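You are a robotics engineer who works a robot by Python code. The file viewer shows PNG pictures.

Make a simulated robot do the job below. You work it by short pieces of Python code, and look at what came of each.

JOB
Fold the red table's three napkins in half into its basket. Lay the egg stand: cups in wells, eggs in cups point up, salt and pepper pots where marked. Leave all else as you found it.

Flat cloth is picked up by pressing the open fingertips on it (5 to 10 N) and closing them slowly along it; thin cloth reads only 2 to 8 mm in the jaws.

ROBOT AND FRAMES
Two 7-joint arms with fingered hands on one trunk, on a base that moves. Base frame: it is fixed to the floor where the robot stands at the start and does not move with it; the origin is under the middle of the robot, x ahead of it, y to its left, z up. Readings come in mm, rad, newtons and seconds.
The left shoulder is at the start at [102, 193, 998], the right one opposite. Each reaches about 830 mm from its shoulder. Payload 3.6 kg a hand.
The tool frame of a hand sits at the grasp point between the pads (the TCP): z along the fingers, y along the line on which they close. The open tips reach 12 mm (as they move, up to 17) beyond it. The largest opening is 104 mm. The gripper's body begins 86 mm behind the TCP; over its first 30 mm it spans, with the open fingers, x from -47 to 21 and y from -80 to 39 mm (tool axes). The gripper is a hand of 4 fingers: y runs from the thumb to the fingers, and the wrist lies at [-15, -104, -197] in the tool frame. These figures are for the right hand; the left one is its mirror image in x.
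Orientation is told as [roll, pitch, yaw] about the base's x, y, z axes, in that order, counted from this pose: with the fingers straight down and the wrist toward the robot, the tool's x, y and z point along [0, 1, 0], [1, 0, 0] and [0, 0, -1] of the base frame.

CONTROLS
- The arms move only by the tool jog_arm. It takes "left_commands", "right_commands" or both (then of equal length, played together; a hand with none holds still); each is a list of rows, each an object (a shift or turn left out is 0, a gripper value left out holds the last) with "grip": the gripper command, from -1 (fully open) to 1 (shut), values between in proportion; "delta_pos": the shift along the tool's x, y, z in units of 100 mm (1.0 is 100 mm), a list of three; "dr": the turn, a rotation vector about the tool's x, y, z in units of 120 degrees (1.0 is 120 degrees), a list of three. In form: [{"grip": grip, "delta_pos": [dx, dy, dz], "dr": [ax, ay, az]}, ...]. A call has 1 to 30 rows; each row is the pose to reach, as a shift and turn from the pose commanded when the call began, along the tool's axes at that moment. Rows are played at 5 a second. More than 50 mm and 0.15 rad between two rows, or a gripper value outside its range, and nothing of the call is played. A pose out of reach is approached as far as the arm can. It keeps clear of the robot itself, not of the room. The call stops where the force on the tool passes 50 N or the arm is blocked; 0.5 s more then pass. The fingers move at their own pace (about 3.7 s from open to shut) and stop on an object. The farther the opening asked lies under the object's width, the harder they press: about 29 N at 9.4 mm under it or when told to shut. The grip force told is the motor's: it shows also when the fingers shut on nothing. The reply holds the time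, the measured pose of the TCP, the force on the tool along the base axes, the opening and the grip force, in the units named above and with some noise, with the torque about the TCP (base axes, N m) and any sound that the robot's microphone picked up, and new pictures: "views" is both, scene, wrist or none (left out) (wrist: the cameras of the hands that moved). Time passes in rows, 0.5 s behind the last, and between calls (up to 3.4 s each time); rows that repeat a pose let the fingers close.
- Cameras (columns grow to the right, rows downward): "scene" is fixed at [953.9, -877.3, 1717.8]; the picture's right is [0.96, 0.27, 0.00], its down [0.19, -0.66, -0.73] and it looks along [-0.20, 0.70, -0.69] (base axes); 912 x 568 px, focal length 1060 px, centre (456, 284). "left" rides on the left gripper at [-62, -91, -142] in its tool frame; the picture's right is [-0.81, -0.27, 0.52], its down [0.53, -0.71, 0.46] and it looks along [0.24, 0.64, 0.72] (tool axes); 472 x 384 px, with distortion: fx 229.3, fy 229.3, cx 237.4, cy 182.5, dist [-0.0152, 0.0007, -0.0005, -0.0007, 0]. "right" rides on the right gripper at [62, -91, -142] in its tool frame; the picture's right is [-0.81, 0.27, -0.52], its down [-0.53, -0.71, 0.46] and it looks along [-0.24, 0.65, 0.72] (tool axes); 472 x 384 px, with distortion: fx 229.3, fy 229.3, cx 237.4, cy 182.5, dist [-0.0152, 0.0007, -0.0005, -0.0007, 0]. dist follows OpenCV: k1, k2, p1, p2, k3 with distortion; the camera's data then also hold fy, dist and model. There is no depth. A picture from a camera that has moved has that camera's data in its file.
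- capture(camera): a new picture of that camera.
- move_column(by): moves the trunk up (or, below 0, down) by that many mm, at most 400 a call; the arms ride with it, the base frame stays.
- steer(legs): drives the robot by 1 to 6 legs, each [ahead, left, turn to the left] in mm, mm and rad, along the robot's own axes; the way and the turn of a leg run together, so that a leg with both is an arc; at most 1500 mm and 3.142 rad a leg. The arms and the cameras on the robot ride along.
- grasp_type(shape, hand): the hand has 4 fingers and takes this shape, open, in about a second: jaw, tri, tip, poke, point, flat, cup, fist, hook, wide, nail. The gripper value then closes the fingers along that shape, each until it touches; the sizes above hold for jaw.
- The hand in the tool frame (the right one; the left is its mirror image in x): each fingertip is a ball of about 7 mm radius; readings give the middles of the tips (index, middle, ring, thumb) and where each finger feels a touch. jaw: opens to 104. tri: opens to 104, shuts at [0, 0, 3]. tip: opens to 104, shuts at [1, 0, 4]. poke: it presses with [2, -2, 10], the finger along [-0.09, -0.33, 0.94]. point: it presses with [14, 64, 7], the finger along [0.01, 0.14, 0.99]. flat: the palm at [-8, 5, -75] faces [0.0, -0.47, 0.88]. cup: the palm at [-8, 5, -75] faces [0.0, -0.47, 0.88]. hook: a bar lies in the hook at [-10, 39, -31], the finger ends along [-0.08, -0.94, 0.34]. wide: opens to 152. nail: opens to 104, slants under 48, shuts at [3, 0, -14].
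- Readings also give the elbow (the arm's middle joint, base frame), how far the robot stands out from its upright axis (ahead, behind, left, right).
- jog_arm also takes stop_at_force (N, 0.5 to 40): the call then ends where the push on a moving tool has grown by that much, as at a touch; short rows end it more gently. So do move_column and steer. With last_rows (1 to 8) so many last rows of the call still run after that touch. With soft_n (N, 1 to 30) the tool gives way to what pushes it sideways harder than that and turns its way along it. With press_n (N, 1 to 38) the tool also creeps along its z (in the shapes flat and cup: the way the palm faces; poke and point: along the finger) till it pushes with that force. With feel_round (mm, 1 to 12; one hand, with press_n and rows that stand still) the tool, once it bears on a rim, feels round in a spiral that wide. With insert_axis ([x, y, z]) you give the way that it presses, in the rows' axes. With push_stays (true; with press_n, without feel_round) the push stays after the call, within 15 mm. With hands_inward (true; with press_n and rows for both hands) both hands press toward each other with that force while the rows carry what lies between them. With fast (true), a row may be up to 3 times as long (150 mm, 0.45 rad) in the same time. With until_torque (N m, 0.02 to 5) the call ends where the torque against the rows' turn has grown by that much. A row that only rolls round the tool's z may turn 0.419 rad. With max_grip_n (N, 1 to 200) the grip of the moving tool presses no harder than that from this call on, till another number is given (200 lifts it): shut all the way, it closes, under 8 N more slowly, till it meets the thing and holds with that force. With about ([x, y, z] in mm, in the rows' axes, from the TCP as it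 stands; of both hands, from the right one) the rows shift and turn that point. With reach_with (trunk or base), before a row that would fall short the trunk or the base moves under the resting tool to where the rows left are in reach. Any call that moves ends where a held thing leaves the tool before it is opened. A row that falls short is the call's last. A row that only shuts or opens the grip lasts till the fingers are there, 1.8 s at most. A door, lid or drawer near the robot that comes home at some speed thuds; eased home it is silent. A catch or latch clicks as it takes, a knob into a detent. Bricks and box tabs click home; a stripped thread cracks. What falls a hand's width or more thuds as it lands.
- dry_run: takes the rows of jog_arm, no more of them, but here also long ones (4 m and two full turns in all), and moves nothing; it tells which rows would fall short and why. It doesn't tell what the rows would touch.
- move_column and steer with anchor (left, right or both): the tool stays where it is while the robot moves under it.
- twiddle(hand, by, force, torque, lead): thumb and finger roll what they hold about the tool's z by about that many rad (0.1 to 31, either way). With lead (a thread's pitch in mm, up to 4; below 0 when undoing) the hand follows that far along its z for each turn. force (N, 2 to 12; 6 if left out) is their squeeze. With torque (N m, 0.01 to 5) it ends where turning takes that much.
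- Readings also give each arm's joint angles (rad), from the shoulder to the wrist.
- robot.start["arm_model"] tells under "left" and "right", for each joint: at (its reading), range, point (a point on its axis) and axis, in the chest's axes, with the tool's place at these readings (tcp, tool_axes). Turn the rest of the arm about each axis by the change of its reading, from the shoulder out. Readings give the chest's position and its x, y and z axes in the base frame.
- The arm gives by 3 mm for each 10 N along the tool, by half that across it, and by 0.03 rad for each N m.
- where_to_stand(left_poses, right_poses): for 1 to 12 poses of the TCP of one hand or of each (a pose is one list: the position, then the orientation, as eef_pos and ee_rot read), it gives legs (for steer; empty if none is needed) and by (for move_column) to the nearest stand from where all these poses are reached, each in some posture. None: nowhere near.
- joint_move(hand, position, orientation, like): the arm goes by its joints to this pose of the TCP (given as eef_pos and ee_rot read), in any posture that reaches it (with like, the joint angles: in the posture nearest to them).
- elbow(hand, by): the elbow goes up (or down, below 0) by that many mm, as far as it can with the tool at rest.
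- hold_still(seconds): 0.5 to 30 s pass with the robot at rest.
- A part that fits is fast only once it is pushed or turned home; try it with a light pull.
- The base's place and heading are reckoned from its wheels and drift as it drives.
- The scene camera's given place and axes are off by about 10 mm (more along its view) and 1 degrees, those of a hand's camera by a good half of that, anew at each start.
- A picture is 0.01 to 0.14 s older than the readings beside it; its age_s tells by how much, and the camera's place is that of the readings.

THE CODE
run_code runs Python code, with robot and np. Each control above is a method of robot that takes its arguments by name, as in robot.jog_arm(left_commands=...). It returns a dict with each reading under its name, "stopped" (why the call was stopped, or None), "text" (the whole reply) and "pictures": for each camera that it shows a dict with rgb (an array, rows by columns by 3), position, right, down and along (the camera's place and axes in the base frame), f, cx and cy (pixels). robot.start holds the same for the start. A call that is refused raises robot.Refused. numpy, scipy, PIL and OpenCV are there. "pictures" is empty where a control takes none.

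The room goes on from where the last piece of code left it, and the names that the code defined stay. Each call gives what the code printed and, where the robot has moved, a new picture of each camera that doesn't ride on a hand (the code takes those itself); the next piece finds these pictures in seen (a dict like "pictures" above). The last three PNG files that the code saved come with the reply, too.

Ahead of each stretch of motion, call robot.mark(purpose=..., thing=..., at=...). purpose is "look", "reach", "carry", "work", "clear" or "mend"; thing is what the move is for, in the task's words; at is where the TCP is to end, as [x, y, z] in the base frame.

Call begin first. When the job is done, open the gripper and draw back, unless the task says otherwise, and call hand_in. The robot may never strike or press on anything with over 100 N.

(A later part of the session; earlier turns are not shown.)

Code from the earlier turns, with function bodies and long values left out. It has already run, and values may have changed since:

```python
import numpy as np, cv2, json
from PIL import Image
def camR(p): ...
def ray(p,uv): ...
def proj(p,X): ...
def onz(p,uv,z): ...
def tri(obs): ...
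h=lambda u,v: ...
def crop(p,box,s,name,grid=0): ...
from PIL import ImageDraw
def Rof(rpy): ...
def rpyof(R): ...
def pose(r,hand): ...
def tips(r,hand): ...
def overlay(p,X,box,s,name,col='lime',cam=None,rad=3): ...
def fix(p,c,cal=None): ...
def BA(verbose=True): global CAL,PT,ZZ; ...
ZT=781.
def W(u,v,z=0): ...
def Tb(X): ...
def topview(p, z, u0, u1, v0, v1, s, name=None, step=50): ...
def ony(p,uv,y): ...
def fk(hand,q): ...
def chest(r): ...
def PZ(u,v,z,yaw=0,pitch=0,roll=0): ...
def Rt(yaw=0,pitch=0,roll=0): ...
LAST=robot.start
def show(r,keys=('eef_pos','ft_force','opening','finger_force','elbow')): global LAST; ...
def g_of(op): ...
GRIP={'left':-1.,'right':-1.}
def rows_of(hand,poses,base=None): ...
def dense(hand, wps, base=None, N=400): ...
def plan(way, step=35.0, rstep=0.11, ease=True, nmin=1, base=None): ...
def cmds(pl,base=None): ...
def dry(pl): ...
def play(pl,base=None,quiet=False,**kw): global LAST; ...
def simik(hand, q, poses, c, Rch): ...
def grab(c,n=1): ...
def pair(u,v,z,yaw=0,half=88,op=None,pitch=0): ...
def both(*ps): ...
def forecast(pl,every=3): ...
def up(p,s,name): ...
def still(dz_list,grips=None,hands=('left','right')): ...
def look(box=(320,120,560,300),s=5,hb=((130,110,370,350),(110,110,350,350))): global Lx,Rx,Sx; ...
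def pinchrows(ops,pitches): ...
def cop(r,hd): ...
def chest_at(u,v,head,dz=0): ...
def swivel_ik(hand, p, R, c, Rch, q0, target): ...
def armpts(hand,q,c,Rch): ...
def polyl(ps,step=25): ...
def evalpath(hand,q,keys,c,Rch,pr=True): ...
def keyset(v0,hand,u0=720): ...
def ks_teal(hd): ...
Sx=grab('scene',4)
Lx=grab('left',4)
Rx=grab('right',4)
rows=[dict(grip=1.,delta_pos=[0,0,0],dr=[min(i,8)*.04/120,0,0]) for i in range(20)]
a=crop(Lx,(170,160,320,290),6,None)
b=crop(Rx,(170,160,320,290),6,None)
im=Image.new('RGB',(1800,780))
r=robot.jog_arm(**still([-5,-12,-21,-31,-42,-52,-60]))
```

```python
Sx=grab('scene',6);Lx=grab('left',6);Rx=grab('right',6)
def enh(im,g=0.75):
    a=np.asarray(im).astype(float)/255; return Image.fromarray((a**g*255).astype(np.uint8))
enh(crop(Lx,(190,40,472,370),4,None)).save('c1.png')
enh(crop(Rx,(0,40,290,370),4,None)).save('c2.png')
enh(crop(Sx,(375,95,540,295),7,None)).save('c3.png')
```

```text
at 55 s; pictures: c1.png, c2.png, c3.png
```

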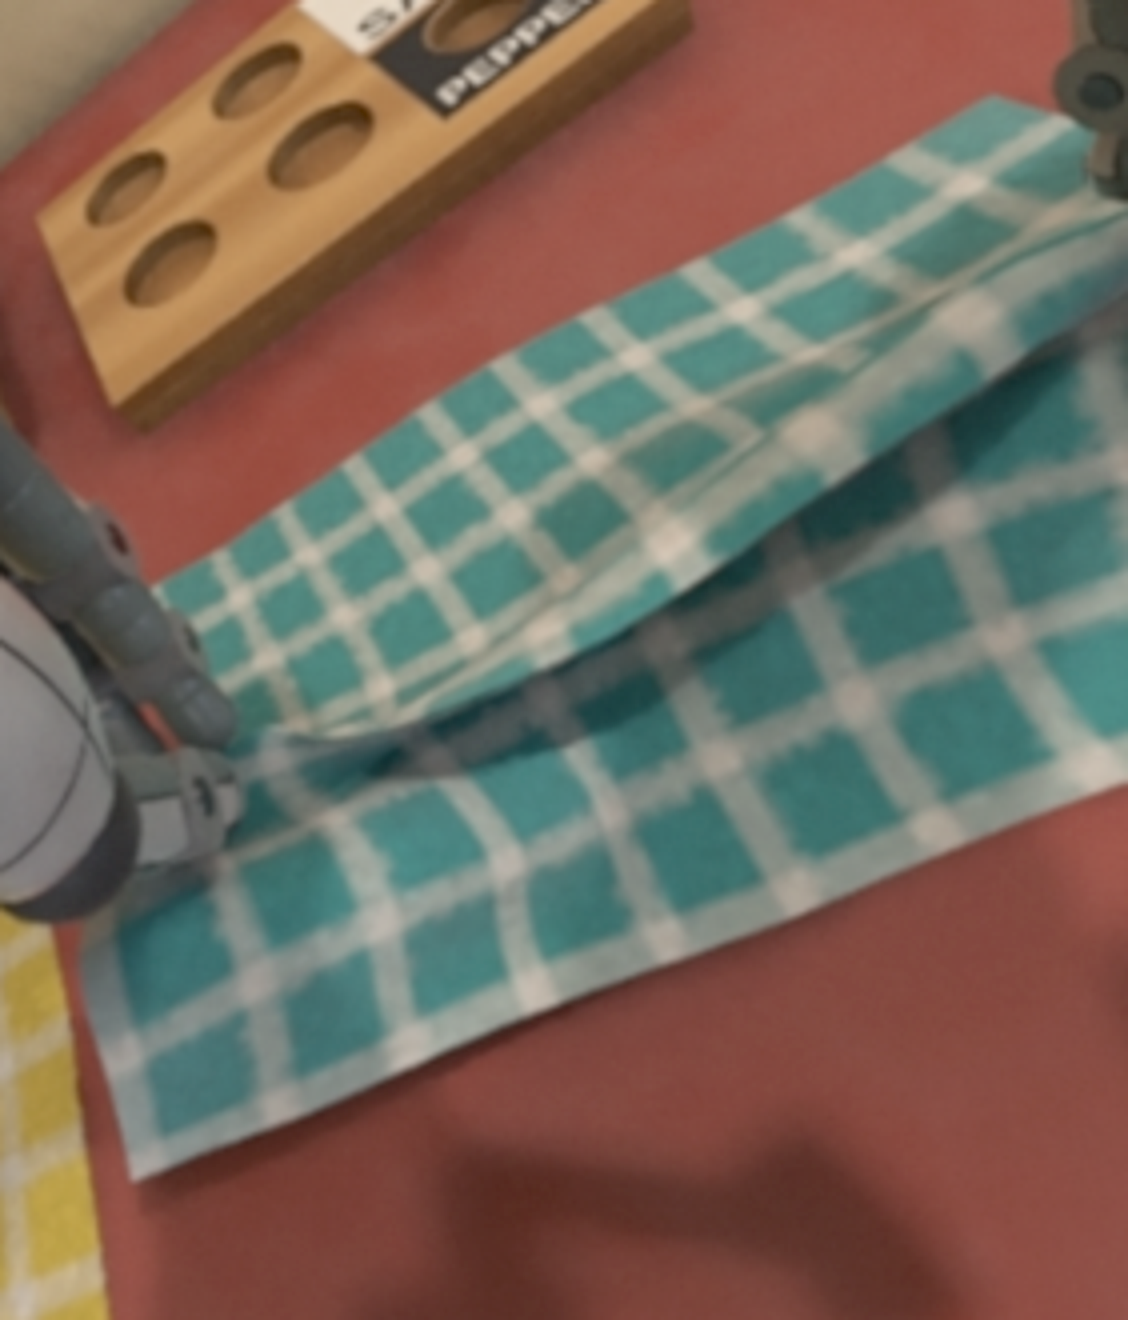

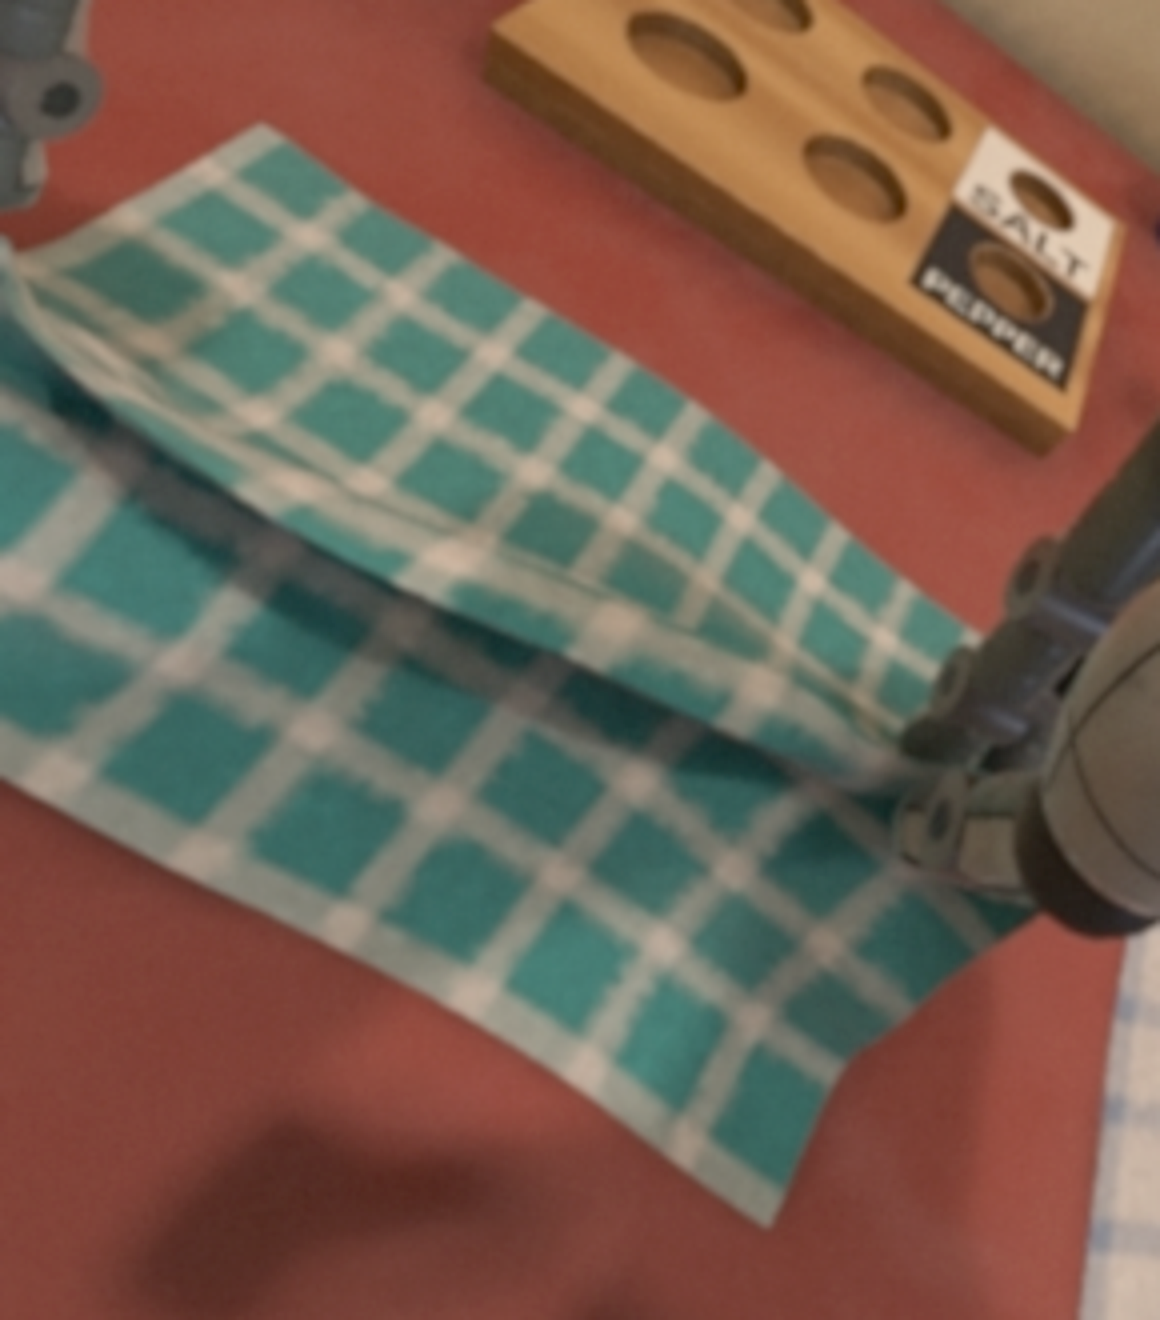

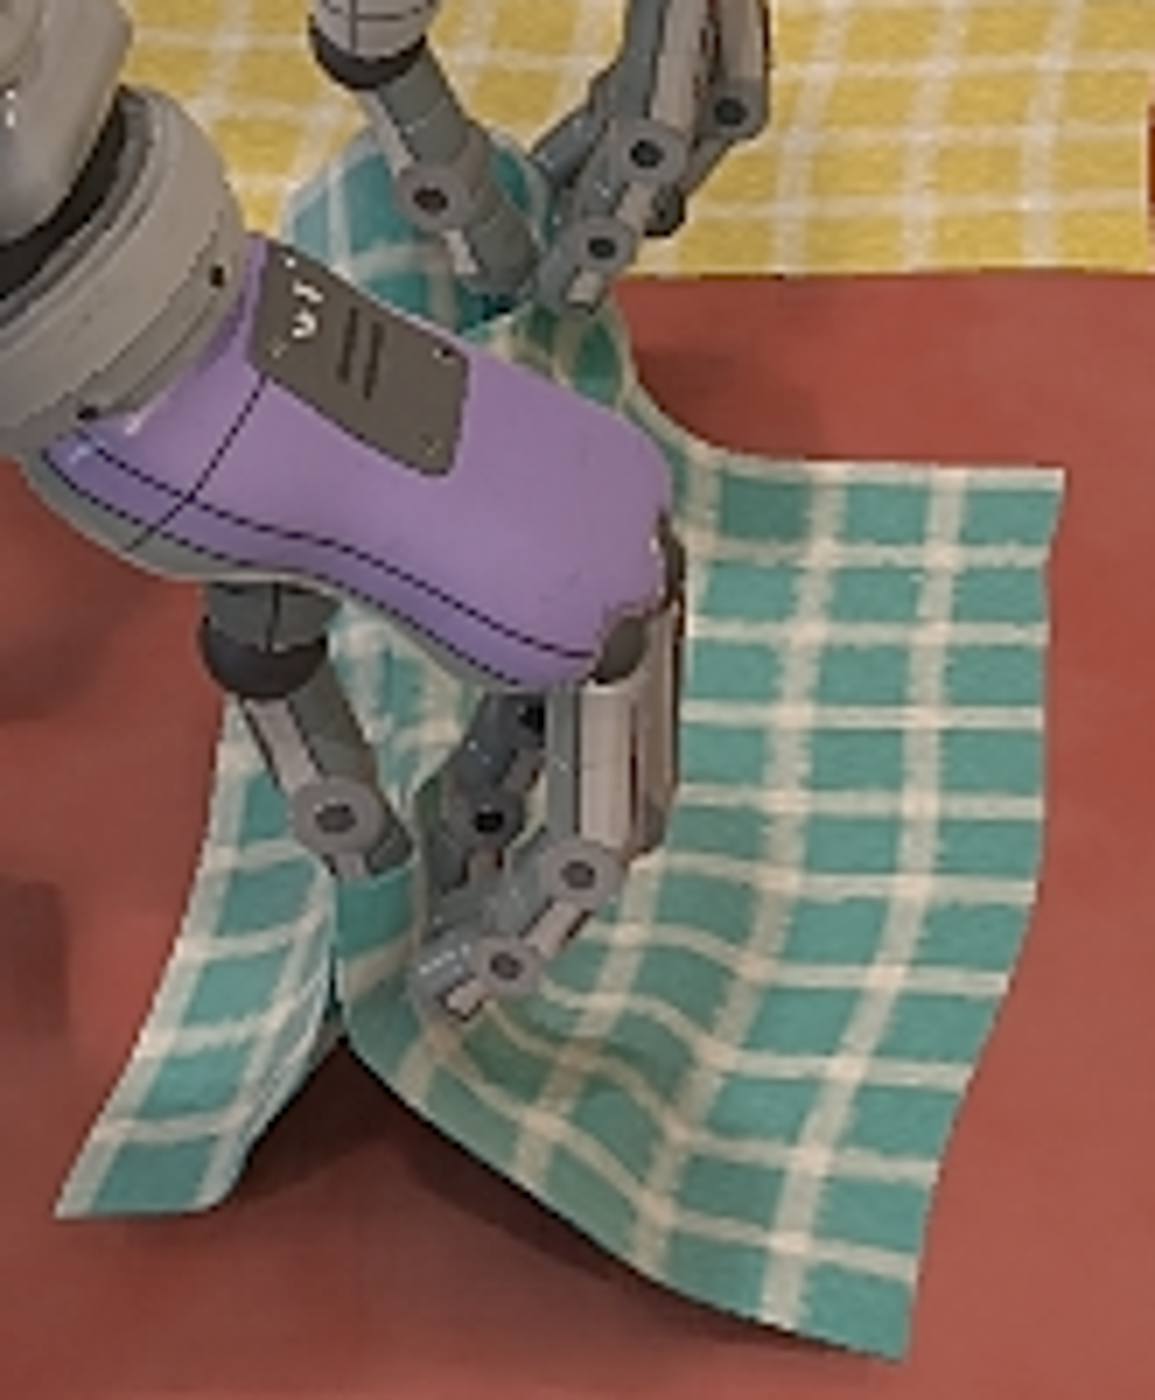

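```python
def kp(hd,u,v,z,yaw=0,pitch=0,half=95):
    x=pair(u,v,z,yaw,half,None,pitch)[hd]; return (x[0],x[1])
c,Rch=chest(LAST)
lift={hd:[pose(LAST,hd),kp(hd,665,5,940,-4,-8),kp(hd,700,-5,1015,-12,-15)] for hd in('left','right')}
Q={hd:evalpath(hd,LAST[hd+'_joint angles'],lift[hd],c,Rch) for hd in lift}
for bs in [(300,60,5),(290,75,2),(300,50,8)]:
    c2,R2_=chest_at(*bs); print('base',bs)
    for hd in Q:
        x,Rx_,P,A=fk(hd,Q[hd]); p=c2+R2_@x; R=R2_@Rx_
        print(' after drive',hd,Tb(p).round(),[a.round().tolist() for a in armpts(hd,Q[hd],c2,R2_)])
        evalpath(hd,Q[hd],[(p,R),kp(hd,875,308,1010,0,-15),kp(hd,812,308,965,0,-10),kp(hd,850,308,935,0,-5),kp(hd,945,308,855,0,0),kp(hd,965,308,800,0,0)],c2,R2_)
```

```text
left to [672. 100. 940.] elbow [411. 275. 911.] maxv el/fore/wr 281.0 192.0 124.0 minz 881.0 d 331.0 margin 0.17 err 0.0
  left to [ 720.   88. 1015.] elbow [452. 264. 950.] maxv el/fore/wr 275.0 193.0 134.0 minz 911.0 d 364.0 margin 0.17 err 0.0
  right to [658. -90. 940.] elbow [ 398. -355. 1131.] maxv el/fore/wr -350.0 -212.0 -96.0 minz 1090.0 d 417.0 margin 0.51 err 0.0
  right to [ 680.  -98. 1015.] elbow [ 403. -342. 1167.] maxv el/fore/wr -342.0 -198.0 -81.0 minz 1131.0 d 425.0 margin 0.51 err 0.0
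base (300, 60, 5)
 after drive left [ 868.  341. 1015.] [[363.0, 259.0, 1132.0], [558.0, 422.0, 950.0], [645.0, 376.0, 1076.0], [715.0, 338.0, 1178.0]]
  left to [ 875.  403. 1010.] elbow [535. 452. 956.] maxv el/fore/wr 452.0 433.0 418.0 minz 950.0 d 396.0 margin 0.26 err 0.2
  left to [812. 403. 965.] elbow [484. 463. 928.] maxv el/fore/wr 463.0 438.0 418.0 minz 928.0 d 351.0 margin 0.34 err 0.0
  left to [850. 403. 935.] elbow [511. 452. 935.] maxv el/fore/wr 463.0 438.0 418.0 minz 928.0 d 399.0 margin 0.34 err 0.0
  left to [945. 403. 855.] elbow [569. 410. 951.] maxv el/fore/wr 452.0 433.0 418.0 minz 935.0 d 510.0 margin 0.38 err 0.1
  left to [965. 403. 800.] elbow [576. 394. 947.] maxv el/fore/wr 410.0 414.0 418.0 minz 947.0 d 540.0 margin 0.64 err 0.1
 after drive right [ 890.  152. 1015.] [[396.0, -125.0, 1132.0], [705.0, -168.0, 1167.0], [724.0, -10.0, 1173.0], [740.0, 119.0, 1178.0]]
  right to [ 875.  213. 1010.] elbow [ 706.  -91. 1167.] maxv el/fore/wr -91.0 68.0 198.0 minz 1167.0 d 461.0 margin 0.4 err 0.2
  right to [812. 213. 965.] elbow [ 707.  -90. 1145.] maxv el/fore/wr -90.0 69.0 198.0 minz 1145.0 d 427.0 margin 0.29 err 0.2
  right to [850. 213. 935.] elbow [ 708.  -91. 1129.] maxv el/fore/wr -90.0 69.0 198.0 minz 1129.0 d 464.0 margin 0.29 err 0.0
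  right to [945. 213. 855.] elbow [ 698.  -51. 1087.] maxv el/fore/wr -51.0 86.0 198.0 minz 1087.0 d 555.0 margin 0.34 err 0.1
  right to [965. 213. 800.] elbow [ 683.  -22. 1059.] maxv el/fore/wr -22.0 99.0 198.0 minz 1059.0 d 581.0 margin 0.25 err 0.2
base (290, 75, 2)
 after drive left [ 872.  325. 1015.] [[363.0, 270.0, 1132.0], [567.0, 423.0, 950.0], [651.0, 373.0, 1076.0], [719.0, 331.0, 1178.0]]
  left to [ 875.  403. 1010.] elbow [538. 460. 955.] maxv el/fore/wr 460.0 437.0 418.0 minz 950.0 d 391.0 margin 0.26 err 0.0
  left to [812. 403. 965.] elbow [488. 471. 927.] maxv el/fore/wr 471.0 442.0 418.0 minz 927.0 d 345.0 margin 0.33 err 0.0
  left to [850. 403. 935.] elbow [514. 460. 934.] maxv el/fore/wr 471.0 442.0 418.0 minz 927.0 d 395.0 margin 0.33 err 0.0
  left to [945. 403. 855.] elbow [570. 418. 949.] maxv el/fore/wr 460.0 437.0 418.0 minz 934.0 d 506.0 margin 0.37 err 0.1
  left to [965. 403. 800.] elbow [576. 402. 945.] maxv el/fore/wr 418.0 418.0 418.0 minz 945.0 d 536.0 margin 0.63 err 0.1
 after drive right [ 884.  136. 1015.] [[376.0, -115.0, 1132.0], [682.0, -173.0, 1167.0], [710.0, -17.0, 1173.0], [733.0, 111.0, 1178.0]]
  right to [ 875.  213. 1010.] elbow [ 687.  -89. 1167.] maxv el/fore/wr -89.0 69.0 198.0 minz 1167.0 d 468.0 margin 0.45 err 0.1
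  right to [812. 213. 965.] elbow [ 689.  -91. 1145.] maxv el/fore/wr -89.0 69.0 198.0 minz 1145.0 d 432.0 margin 0.34 err 0.1
  right to [850. 213. 935.] elbow [ 689.  -89. 1129.] maxv el/fore/wr -89.0 69.0 198.0 minz 1129.0 d 471.0 margin 0.34 err 0.0
  right to [945. 213. 855.] elbow [ 677.  -38. 1087.] maxv el/fore/wr -38.0 92.0 198.0 minz 1087.0 d 565.0 margin 0.28 err 0.2
  right to [965. 213. 800.] elbow [ 659.   -0. 1059.] maxv el/fore/wr -0.0 109.0 198.0 minz 1059.0 d 592.0 margin 0.15 err 0.2
base (300, 50, 8)
 after drive left [ 852.  360. 1015.] [[352.0, 252.0, 1132.0], [539.0, 425.0, 950.0], [628.0, 384.0, 1076.0], [700.0, 349.0, 1178.0]]
  left to [ 875.  403. 1010.] elbow [529. 444. 960.] maxv el/fore/wr 444.0 430.0 418.0 minz 950.0 d 409.0 margin 0.26 err 0.1
  left to [812. 403. 965.] elbow [479. 456. 932.] maxv el/fore/wr 456.0 435.0 418.0 minz 932.0 d 363.0 margin 0.36 err 0.0
  left to [850. 403. 935.] elbow [506. 444. 939.] maxv el/fore/wr 456.0 435.0 418.0 minz 932.0 d 412.0 margin 0.36 err 0.0
  left to [945. 403. 855.] elbow [567. 401. 960.] maxv el/fore/wr 444.0 430.0 418.0 minz 939.0 d 522.0 margin 0.4 err 0.1
  left to [965. 403. 800.] elbow [576. 385. 957.] maxv el/fore/wr 401.0 410.0 418.0 minz 957.0 d 552.0 margin 0.67 err 0.1
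 after drive right [ 884.  172. 1015.] [[406.0, -130.0, 1132.0], [716.0, -156.0, 1167.0], [727.0, 3.0, 1173.0], [737.0, 132.0, 1178.0]]
  right to [ 875.  213. 1010.] elbow [ 715.  -91. 1167.] maxv el/fore/wr -91.0 68.0 198.0 minz 1167.0 d 458.0 margin 0.37 err 0.0
  right to [812. 213. 965.] elbow [ 716.  -89. 1144.] maxv el/fore/wr -89.0 69.0 198.0 minz 1144.0 d 424.0 margin 0.27 err 0.0
  right to [850. 213. 935.] elbow [ 717.  -91. 1128.] maxv el/fore/wr -89.0 69.0 198.0 minz 1128.0 d 460.0 margin 0.27 err 0.2
  right to [945. 213. 855.] elbow [ 707.  -57. 1088.] maxv el/fore/wr -57.0 83.0 198.0 minz 1088.0 d 550.0 margin 0.4 err 0.1
  right to [965. 213. 800.] elbow [ 694.  -31. 1059.] maxv el/fore/wr -31.0 95.0 198.0 minz 1059.0 d 576.0 margin 0.31 err 0.1
at 55 s; pictures: none, as the robot has not moved
```

```python
for tv in (200,165):
  q=swivel_ik('left',*lift['left'][-1],c,Rch,Q['left'],W(452,tv,925)); print('tuck',[a.round().tolist() for a in armpts('left',q,c,Rch)],q.round(2).tolist())
  for bs in [(305,55,7)]:
    c2,R2_=chest_at(*bs); hd='left'
    x,Rx_,P,A=fk(hd,q); p=c2+R2_@x; R=R2_@Rx_
    print(' after drive',hd,Tb(p).round(),[a.round().tolist() for a in armpts(hd,q,c2,R2_)])
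    q2=evalpath(hd,q,[(p,R),kp(hd,875,305,1010,0,-15),kp(hd,812,305,965,0,-10),kp(hd,850,305,935,0,-5),kp(hd,945,305,855,0,0),kp(hd,965,305,800,0,0),kp(hd,965,305,900,0,0),kp(hd,800,315,900,0,0),kp(hd,720,319,860,0,0,88)],c2,R2_)
    print(q2.round(2).tolist())
```

```text
tuck [[215.0, 171.0, 1132.0], [449.0, 200.0, 926.0], [518.0, 164.0, 1065.0], [574.0, 134.0, 1178.0]] [1.26, 0.27, -0.03, 2.04, 0.25, -1.84, 0.16]
 after drive left [ 863.  355. 1015.] [[361.0, 256.0, 1132.0], [570.0, 365.0, 926.0], [647.0, 355.0, 1065.0], [710.0, 347.0, 1178.0]]
  left to [ 875.  400. 1010.] elbow [562. 391. 934.] maxv el/fore/wr 391.0 404.0 415.0 minz 926.0 d 398.0 margin 0.17 err 0.0
  left to [812. 400. 965.] elbow [518. 394. 899.] maxv el/fore/wr 394.0 406.0 415.0 minz 899.0 d 352.0 margin 0.17 err 0.0
  left to [850. 400. 935.] elbow [535. 389. 909.] maxv el/fore/wr 394.0 406.0 415.0 minz 899.0 d 401.0 margin 0.17 err 0.0
  left to [945. 400. 855.] elbow [579. 367. 937.] maxv el/fore/wr 389.0 403.0 415.0 minz 909.0 d 512.0 margin 0.24 err 0.1
  left to [965. 400. 800.] elbow [583. 357. 937.] maxv el/fore/wr 367.0 393.0 415.0 minz 936.0 d 542.0 margin 0.57 err 0.1
  left to [965. 400. 900.] elbow [605. 366. 970.] maxv el/fore/wr 366.0 393.0 415.0 minz 937.0 d 526.0 margin 0.52 err 0.1
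  left to [800. 410. 900.] elbow [498. 395. 888.] maxv el/fore/wr 395.0 411.0 425.0 minz 888.0 d 377.0 margin 0.18 err 0.2
  left to [720. 407. 860.] elbow [416. 384. 851.] maxv el/fore/wr 395.0 411.0 425.0 minz 851.0 d 313.0 margin 0.17 err 0.2
[0.68, 0.37, 0.31, 2.25, 0.55, -1.81, -0.08]
tuck [[215.0, 171.0, 1132.0], [446.0, 166.0, 921.0], [517.0, 149.0, 1063.0], [574.0, 134.0, 1178.0]] [1.26, 0.15, 0.06, 2.04, 0.14, -1.86, 0.03]
 after drive left [ 863.  355. 1015.] [[361.0, 256.0, 1132.0], [579.0, 332.0, 921.0], [651.0, 341.0, 1062.0], [710.0, 347.0, 1178.0]]
  left to [ 875.  400. 1010.] elbow [576. 361. 930.] maxv el/fore/wr 361.0 391.0 415.0 minz 921.0 d 398.0 margin 0.15 err 0.0
  left to [812. 400. 965.] elbow [535. 361. 894.] maxv el/fore/wr 361.0 391.0 415.0 minz 894.0 d 352.0 margin 0.11 err 0.0
  left to [850. 400. 935.] elbow [548. 358. 903.] maxv el/fore/wr 361.0 391.0 415.0 minz 894.0 d 401.0 margin 0.11 err 0.0
  left to [945. 400. 855.] elbow [586. 346. 934.] maxv el/fore/wr 358.0 390.0 415.0 minz 903.0 d 512.0 margin 0.2 err 0.1
  left to [965. 400. 800.] elbow [588. 340. 934.] maxv el/fore/wr 346.0 384.0 415.0 minz 933.0 d 542.0 margin 0.54 err 0.1
  left to [965. 400. 900.] elbow [611. 347. 967.] maxv el/fore/wr 347.0 385.0 415.0 minz 934.0 d 526.0 margin 0.5 err 0.1
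  left to [800. 410. 900.] elbow [514. 362. 881.] maxv el/fore/wr 362.0 397.0 425.0 minz 881.0 d 377.0 margin 0.12 err 0.2
  left to [720. 407. 860.] elbow [437. 347. 842.] maxv el/fore/wr 362.0 397.0 425.0 minz 842.0 d 313.0 margin 0.11 err 0.2
[0.74, 0.23, 0.38, 2.25, 0.45, -1.89, -0.22]
at 55 s; pictures: none, as the robot has not moved
```

```python
robot.mark(purpose='carry',thing='teal napkin',at=list(W(720,88,1015)))
pl=plan(both(pair(665,5,940,-4,95,None,-8),pair(700,-5,1015,-12,95,None,-15)),step=24)
r=play(pl)
if not r['stopped']:
    c,Rch=chest(LAST)
    q=swivel_ik('left',*pose(LAST,'left'),c,Rch,LAST['left_joint angles'],W(452,192,925)); e=armpts('left',q,c,Rch)[1]; print(e)
    r=robot.elbow(hand='left',by=float(e[2]-LAST['left_elbow'][2])); show(r)
Sx=grab('scene',1);Lx=grab('left',2);Rx=grab('right',2)
up(Lx,2,'c1.png');up(Rx,2,'c2.png');crop(Sx,(380,0,640,240),5,'c3.png')
```

```text
t 57.8 stopped None
left uvz [ 720.3   87.5 1014.4] rot [ -1.5 -14.7 -11.8] F [ 0.  -0.7 -0.5] open 3.8 gf 6.9 elbow [453.  262.2 950. ]
right uvz [ 680.7  -98.2 1014.2] rot [ -1.6 -14.7 -11.7] F [0.5 0.2 0.2] open 0.0 gf 6.2 elbow [ 403.1 -341.9 1166. ]
base uv [95.   3.3] head -13.7 chest [ 153.   -11.8 1142.6] out [630.0, 270.0, 410.0, 320.0]
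  > left joints allow a turn about the tool's z of: [3.491, -0.524]
  > right joints allow a turn about the tool's z of: [1.92, -0.873]
[449.  192.2 925.1]
t 58.8 stopped None
left uvz [ 720.3   87.4 1014.7] rot [ -1.6 -14.7 -11.7] F [-0.2 -0.3 -0.5] open 3.8 gf 6.9 elbow [450.3 212.5 930. ]
right uvz [ 680.6  -98.3 1014.2] rot [ -1.6 -14.7 -11.6] F [0.3 0.1 0.3] open 0.0 gf 7.3 elbow [ 403.1 -341.9 1166. ]
base uv [95.   3.3] head -13.7 chest [ 152.9  -12.  1142.8] out [630.0, 270.0, 350.0, 320.0]
at 59 s; pictures: scene, c1.png, c2.png, c3.png
```

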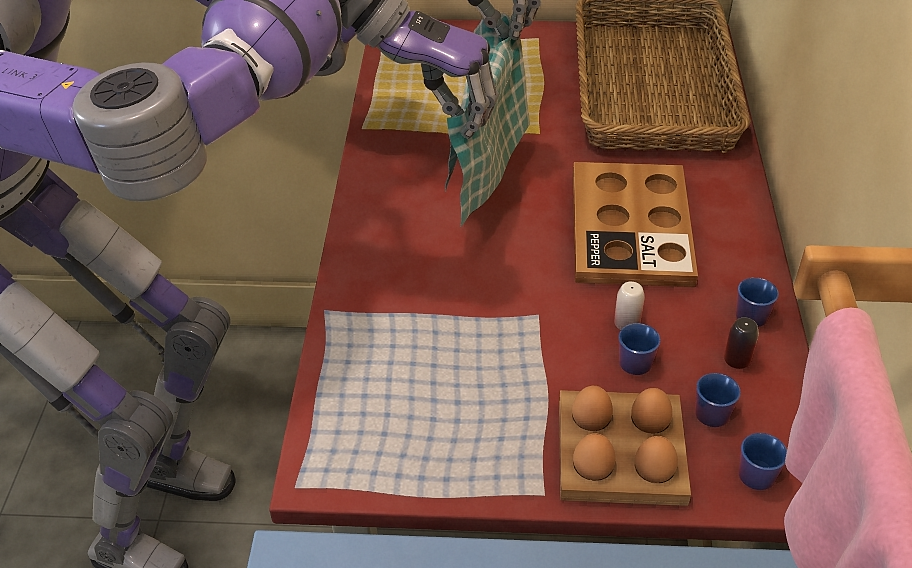

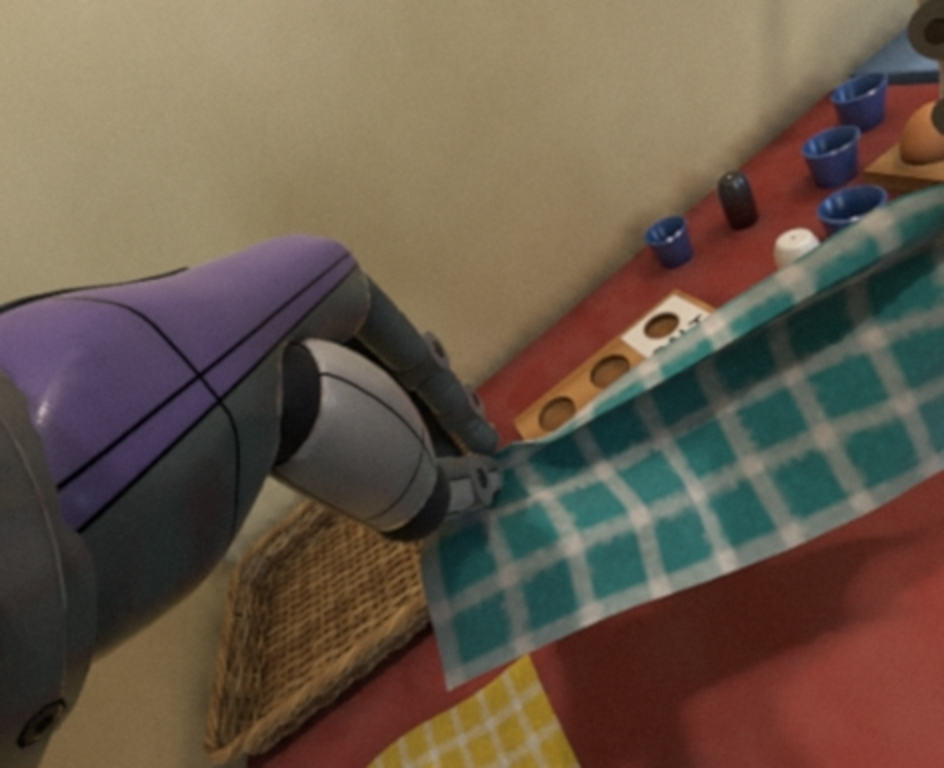

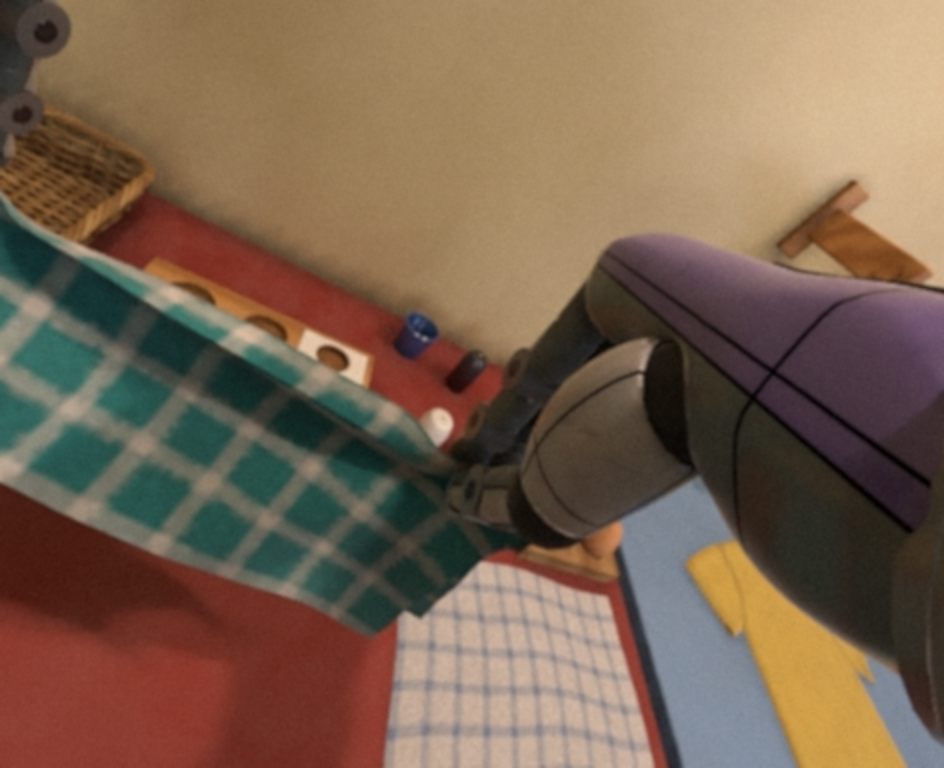

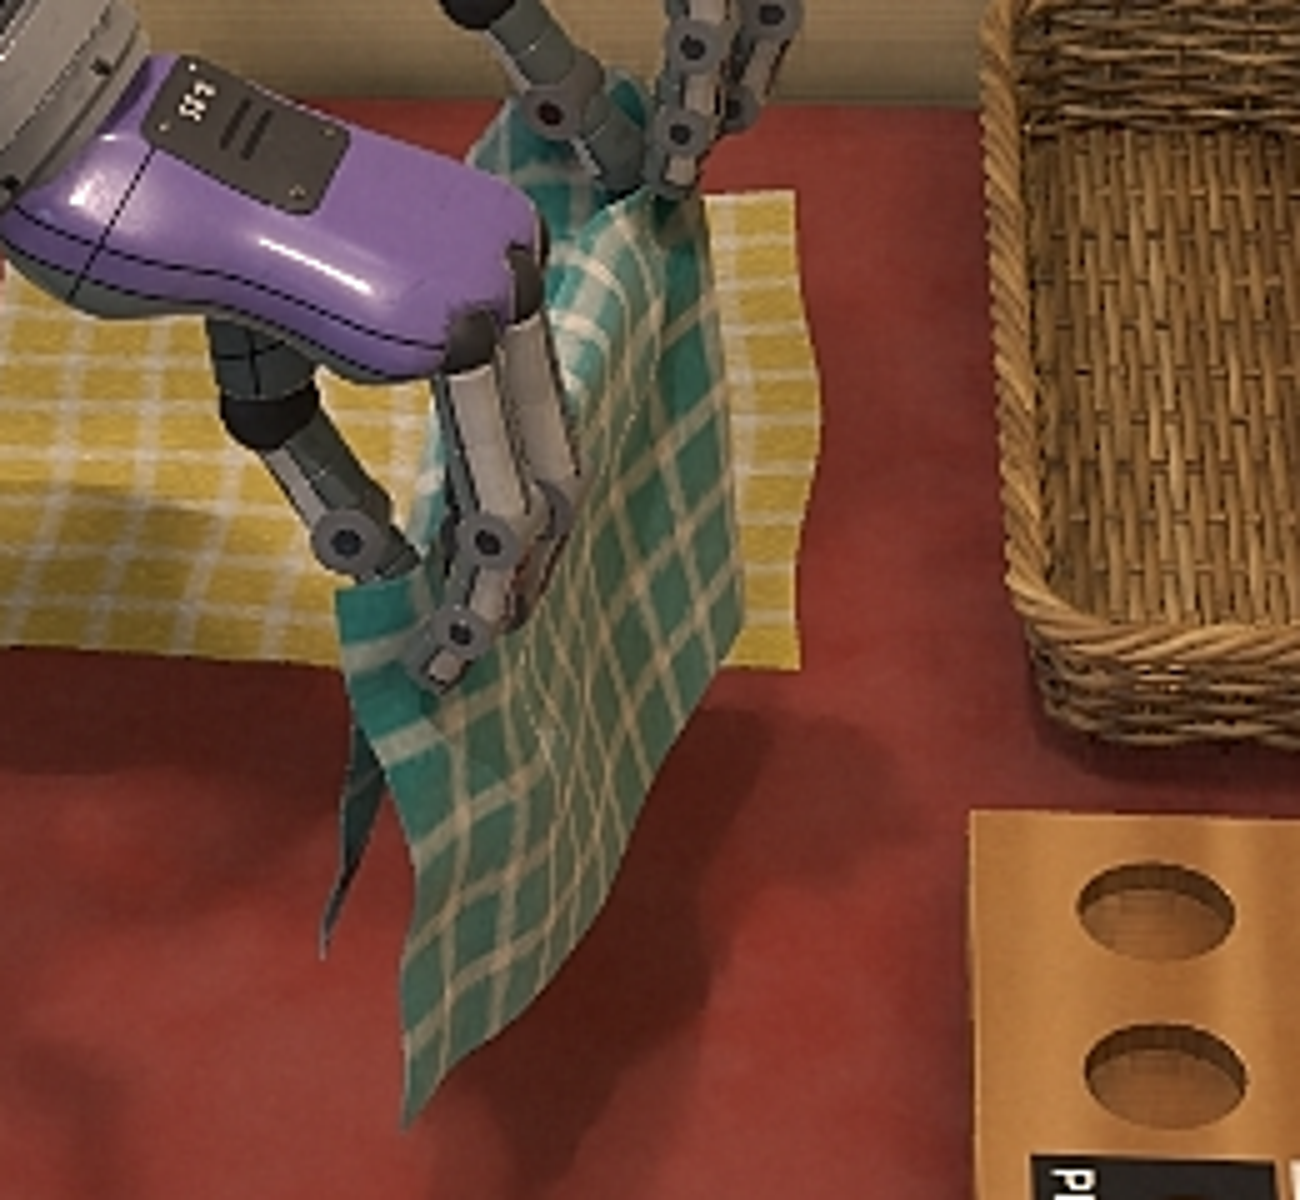

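```python
Sf,Lf,Rf=fix(Sx,'scene'),fix(Lx,'left'),fix(Rx,'right')
for n,o in dict(near_r=[(Sf,(444,191.2)),(Rf,(186.3,317.8))],far_r=[(Sf,(460.8,226)),(Rf,(210,307.5))]).items():
    X,e=tri(o);print(n,Tb(X),np.array(e))
for z in (880,900,920): print('near_l',Tb(onz(Lf,(224.3,344.3),z)),'far_l',Tb(onz(Sf,(528,126.6),z-40)))
def rrect(u0,u1,v0,v1,z,r=22,n=6):
    P=[]
    for cu,cv,a0 in[(u1-r,v1-r,0),(u0+r,v1-r,90),(u0+r,v0+r,180),(u1-r,v0+r,270)]:
        for a in np.radians(np.linspace(a0,a0+90,n)): P.append(W(cu+r*np.cos(a),cv+r*np.sin(a),z))
    P.append(P[0]); return np.array(P)
def lines(p,cam,polys,box,s,cols=('lime','cyan','yellow','red')):
    im=crop(p,box,s,None); d=ImageDraw.Draw(im)
    for i,P in enumerate(polys):
        P=np.concatenate([np.linspace(a,b,8) for a,b in zip(P[:-1],P[1:])])
        q=(proj(cam,P)-box[:2]+.5)*s; d.line([tuple(x) for x in q],fill=cols[i%len(cols)],width=1)
    return im
def side(ims,name):
    im=Image.new('RGB',(sum(i.width for i in ims),max(i.height for i in ims)));x=0
    for i in ims: im.paste(i,(x,0));x+=i.width
    im.save(name)
polys=[rrect(827,1054,140,487,830),rrect(842,1042,152,478,784,15)]
side([lines(Lx,Lf,polys,(90,230,230,384),6),lines(Rx,Rf,polys,(0,40,110,150),7)],'c1.png')
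lines(Sx,Sf,polys,(560,0,780,170),6).save('c2.png')
```

```text
near_r [ 646.1 -105.8  912.7] [0.8 0.8]
far_r [ 667.4 -141.9  890.8] [0.7 0.7]
near_l [727.4 203.5 880. ] far_l [746.7 124.9 840. ]
near_l [716.2 191.2 900. ] far_l [746.   97.5 860. ]
near_l [705.  178.8 920. ] far_l [745.2  70.1 880. ]
at 59 s; pictures: c1.png, c2.png
```

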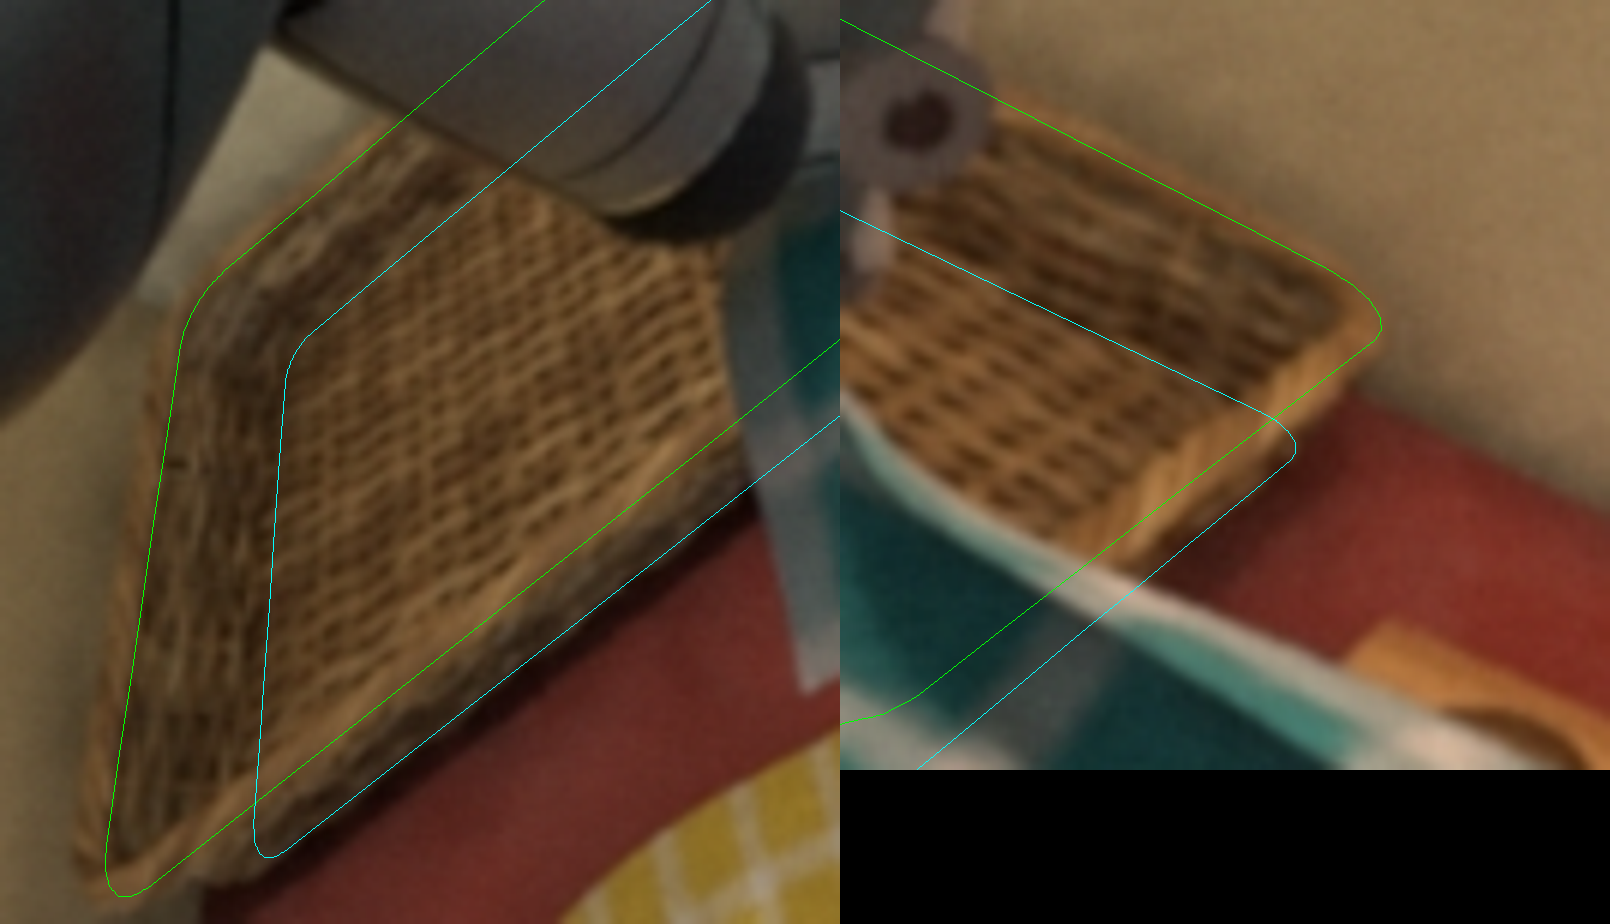

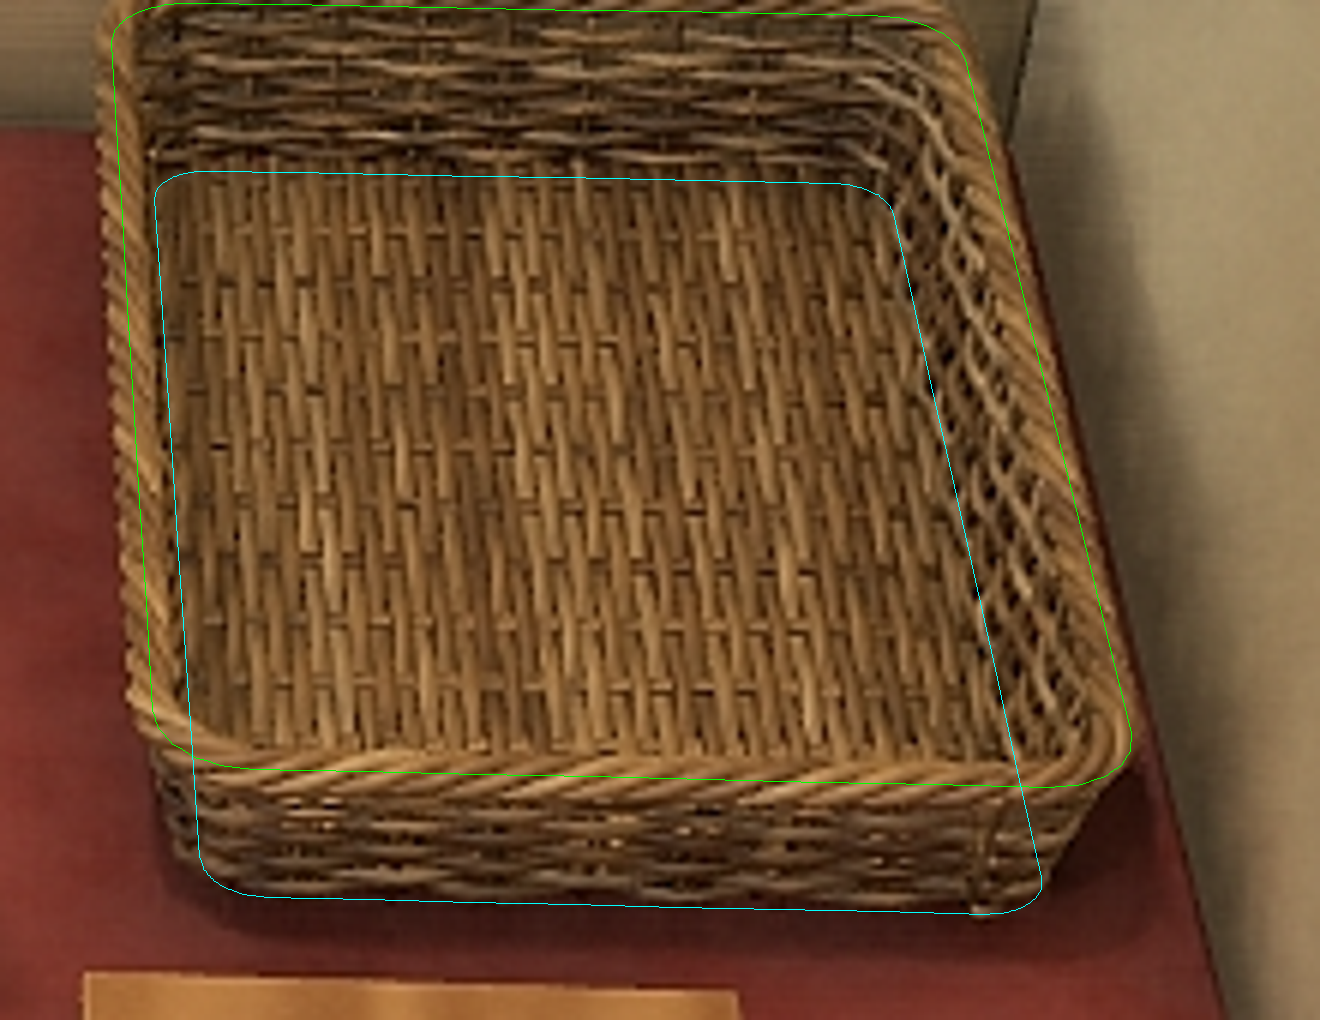

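```python
for n,a,b in [(4,(730,560),(10,470)),(5,(795,535),(85,510)),(6,(858,505),(158,545)),(7,(912,475),(222,562))]:
    X,e=tri([(Lf,h(*a)),(Rf,h(*b))]);print(n,Tb(X),np.array(e))
for z in (930,950,970): print(z,[Tb(onz(Lf,h(*a),z)).round().tolist() for a in [(462,675),(520,642),(590,612),(660,585)]])
for z in (850,860,870,880): print(z,[Tb(onz(Sf,(380+x/5-.4,y/5-.4),z)).round().tolist() for x,y in [(742,635),(660,770),(600,905),(520,1015),(406,1132)]])
```

```text
4 [664.1  39.5 947.7] [0.2 0.2]
5 [660.7  16.5 940.5] [0.3 0.3]
6 [660.   -8.6 929. ] [0.7 0.7]
7 [661.4 -32.6 920.2] [0.4 0.4]
930 [[701.0, 164.0, 930.0], [697.0, 132.0, 930.0], [689.0, 97.0, 930.0], [680.0, 66.0, 930.0]]
950 [[690.0, 153.0, 950.0], [686.0, 123.0, 950.0], [678.0, 92.0, 950.0], [671.0, 64.0, 950.0]]
970 [[678.0, 141.0, 970.0], [675.0, 115.0, 970.0], [668.0, 87.0, 970.0], [662.0, 63.0, 970.0]]
850 [[746.0, 111.0, 850.0], [725.0, 51.0, 850.0], [710.0, -6.0, 850.0], [691.0, -51.0, 850.0], [664.0, -96.0, 850.0]]
860 [[746.0, 98.0, 860.0], [725.0, 38.0, 860.0], [710.0, -19.0, 860.0], [691.0, -63.0, 860.0], [665.0, -108.0, 860.0]]
870 [[746.0, 84.0, 870.0], [725.0, 25.0, 870.0], [710.0, -31.0, 870.0], [691.0, -75.0, 870.0], [666.0, -119.0, 870.0]]
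880 [[745.0, 70.0, 880.0], [724.0, 12.0, 880.0], [710.0, -43.0, 880.0], [692.0, -86.0, 880.0], [666.0, -130.0, 880.0]]
at 59 s; pictures: none, as the robot has not moved
```

```python
def two(l,r_,yaw=-2,pitch=0,op=None):
    g=None if op is None else g_of(op)
    return {'left':(W(*l),Rt(yaw,pitch),g),'right':(W(*r_),Rt(yaw,pitch),g)}
pl=plan(both(two((682,98,955),(690,-92,940),-2,-8),two((578,98,842),(600,-92,836),2,-3),two((572,98,804),(594,-92,804),2,0)),step=20)
dry(pl);forecast(pl)
```

```text
dry: 16 rows every row is in reach
left fingertips at the last pose, as now bent (base frame): [[539.0, 227.0, 799.0], [535.0, 242.0, 801.0], [526.0, 257.0, 804.0], [524.0, 228.0, 801.0]]
right fingertips at the last pose, as now bent (base frame): [[597.0, 56.0, 801.0], [602.0, 40.0, 800.0], [607.0, 25.0, 804.0], [586.0, 47.0, 801.0]]
left elbow [[447, 212, 926], [424, 213, 903], [388, 219, 876], [342, 227, 852], [293, 238, 837], [273, 242, 833], [273, 242, 833]] err 0.1 q [0.57, 0.28, -0.16, 2.33, -0.01, -1.74, 0.5]
right elbow [[403, -343, 1161], [403, -346, 1134], [399, -353, 1114], [388, -369, 1098], [380, -376, 1077], [380, -371, 1063], [380, -371, 1063]] err 0.1 q [1.89, 0.43, -1.75, 1.89, -2.5, 1.22, -1.73]
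at 59 s; pictures: scene
```

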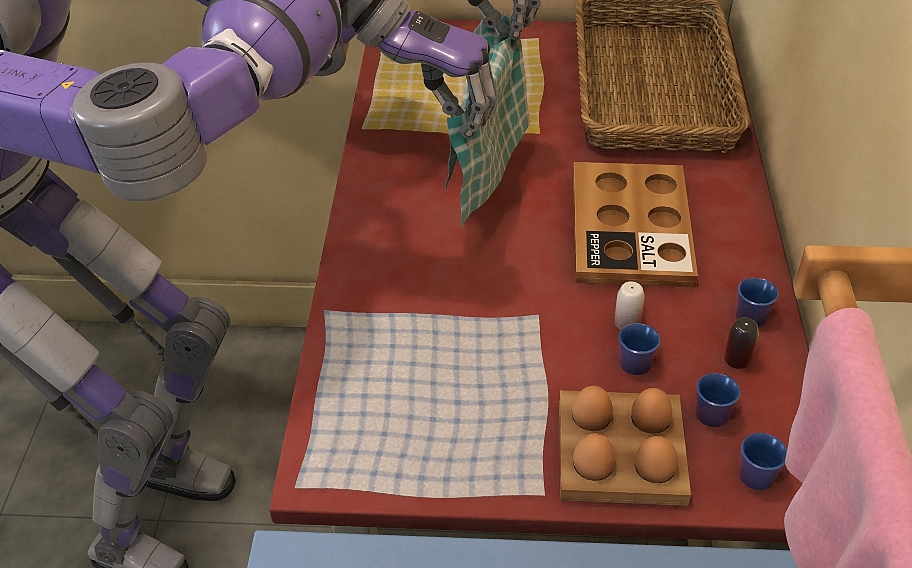

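```python
robot.mark(purpose='mend',thing='teal napkin',at=list(W(580,92,845)))
pl=plan(both(two((684,92,957),(692,-98,942),-2,-8),two((582,92,848),(604,-98,842),2,-3)),step=20)
r=play(pl)
look(box=(310,80,540,310),s=5,hb=((130,40,472,384),(0,40,350,384)))
```

```text
t 62.0 stopped None
left uvz [582.6  92.6 847.7] rot [ 0.  -3.3  1.6] F [ 0.2 -0.4 -0.2] open 3.8 gf 6.7 elbow [302.1 233.8 838. ]
right uvz [604.3 -97.2 841.7] rot [ 0.2 -3.2  1.6] F [0.4 0.1 0.4] open 0.0 gf 7.1 elbow [ 377.8 -379.  1079. ]
base uv [95.   3.3] head -13.7 chest [ 152.9  -11.7 1142.8] out [560.0, 270.0, 330.0, 360.0]
  > left joints allow a turn about the tool's z of: [4.363, -1.047]
  > right joints allow a turn about the tool's z of: [5.236, -0.873]
at 62 s; pictures: scene, c2.png
```

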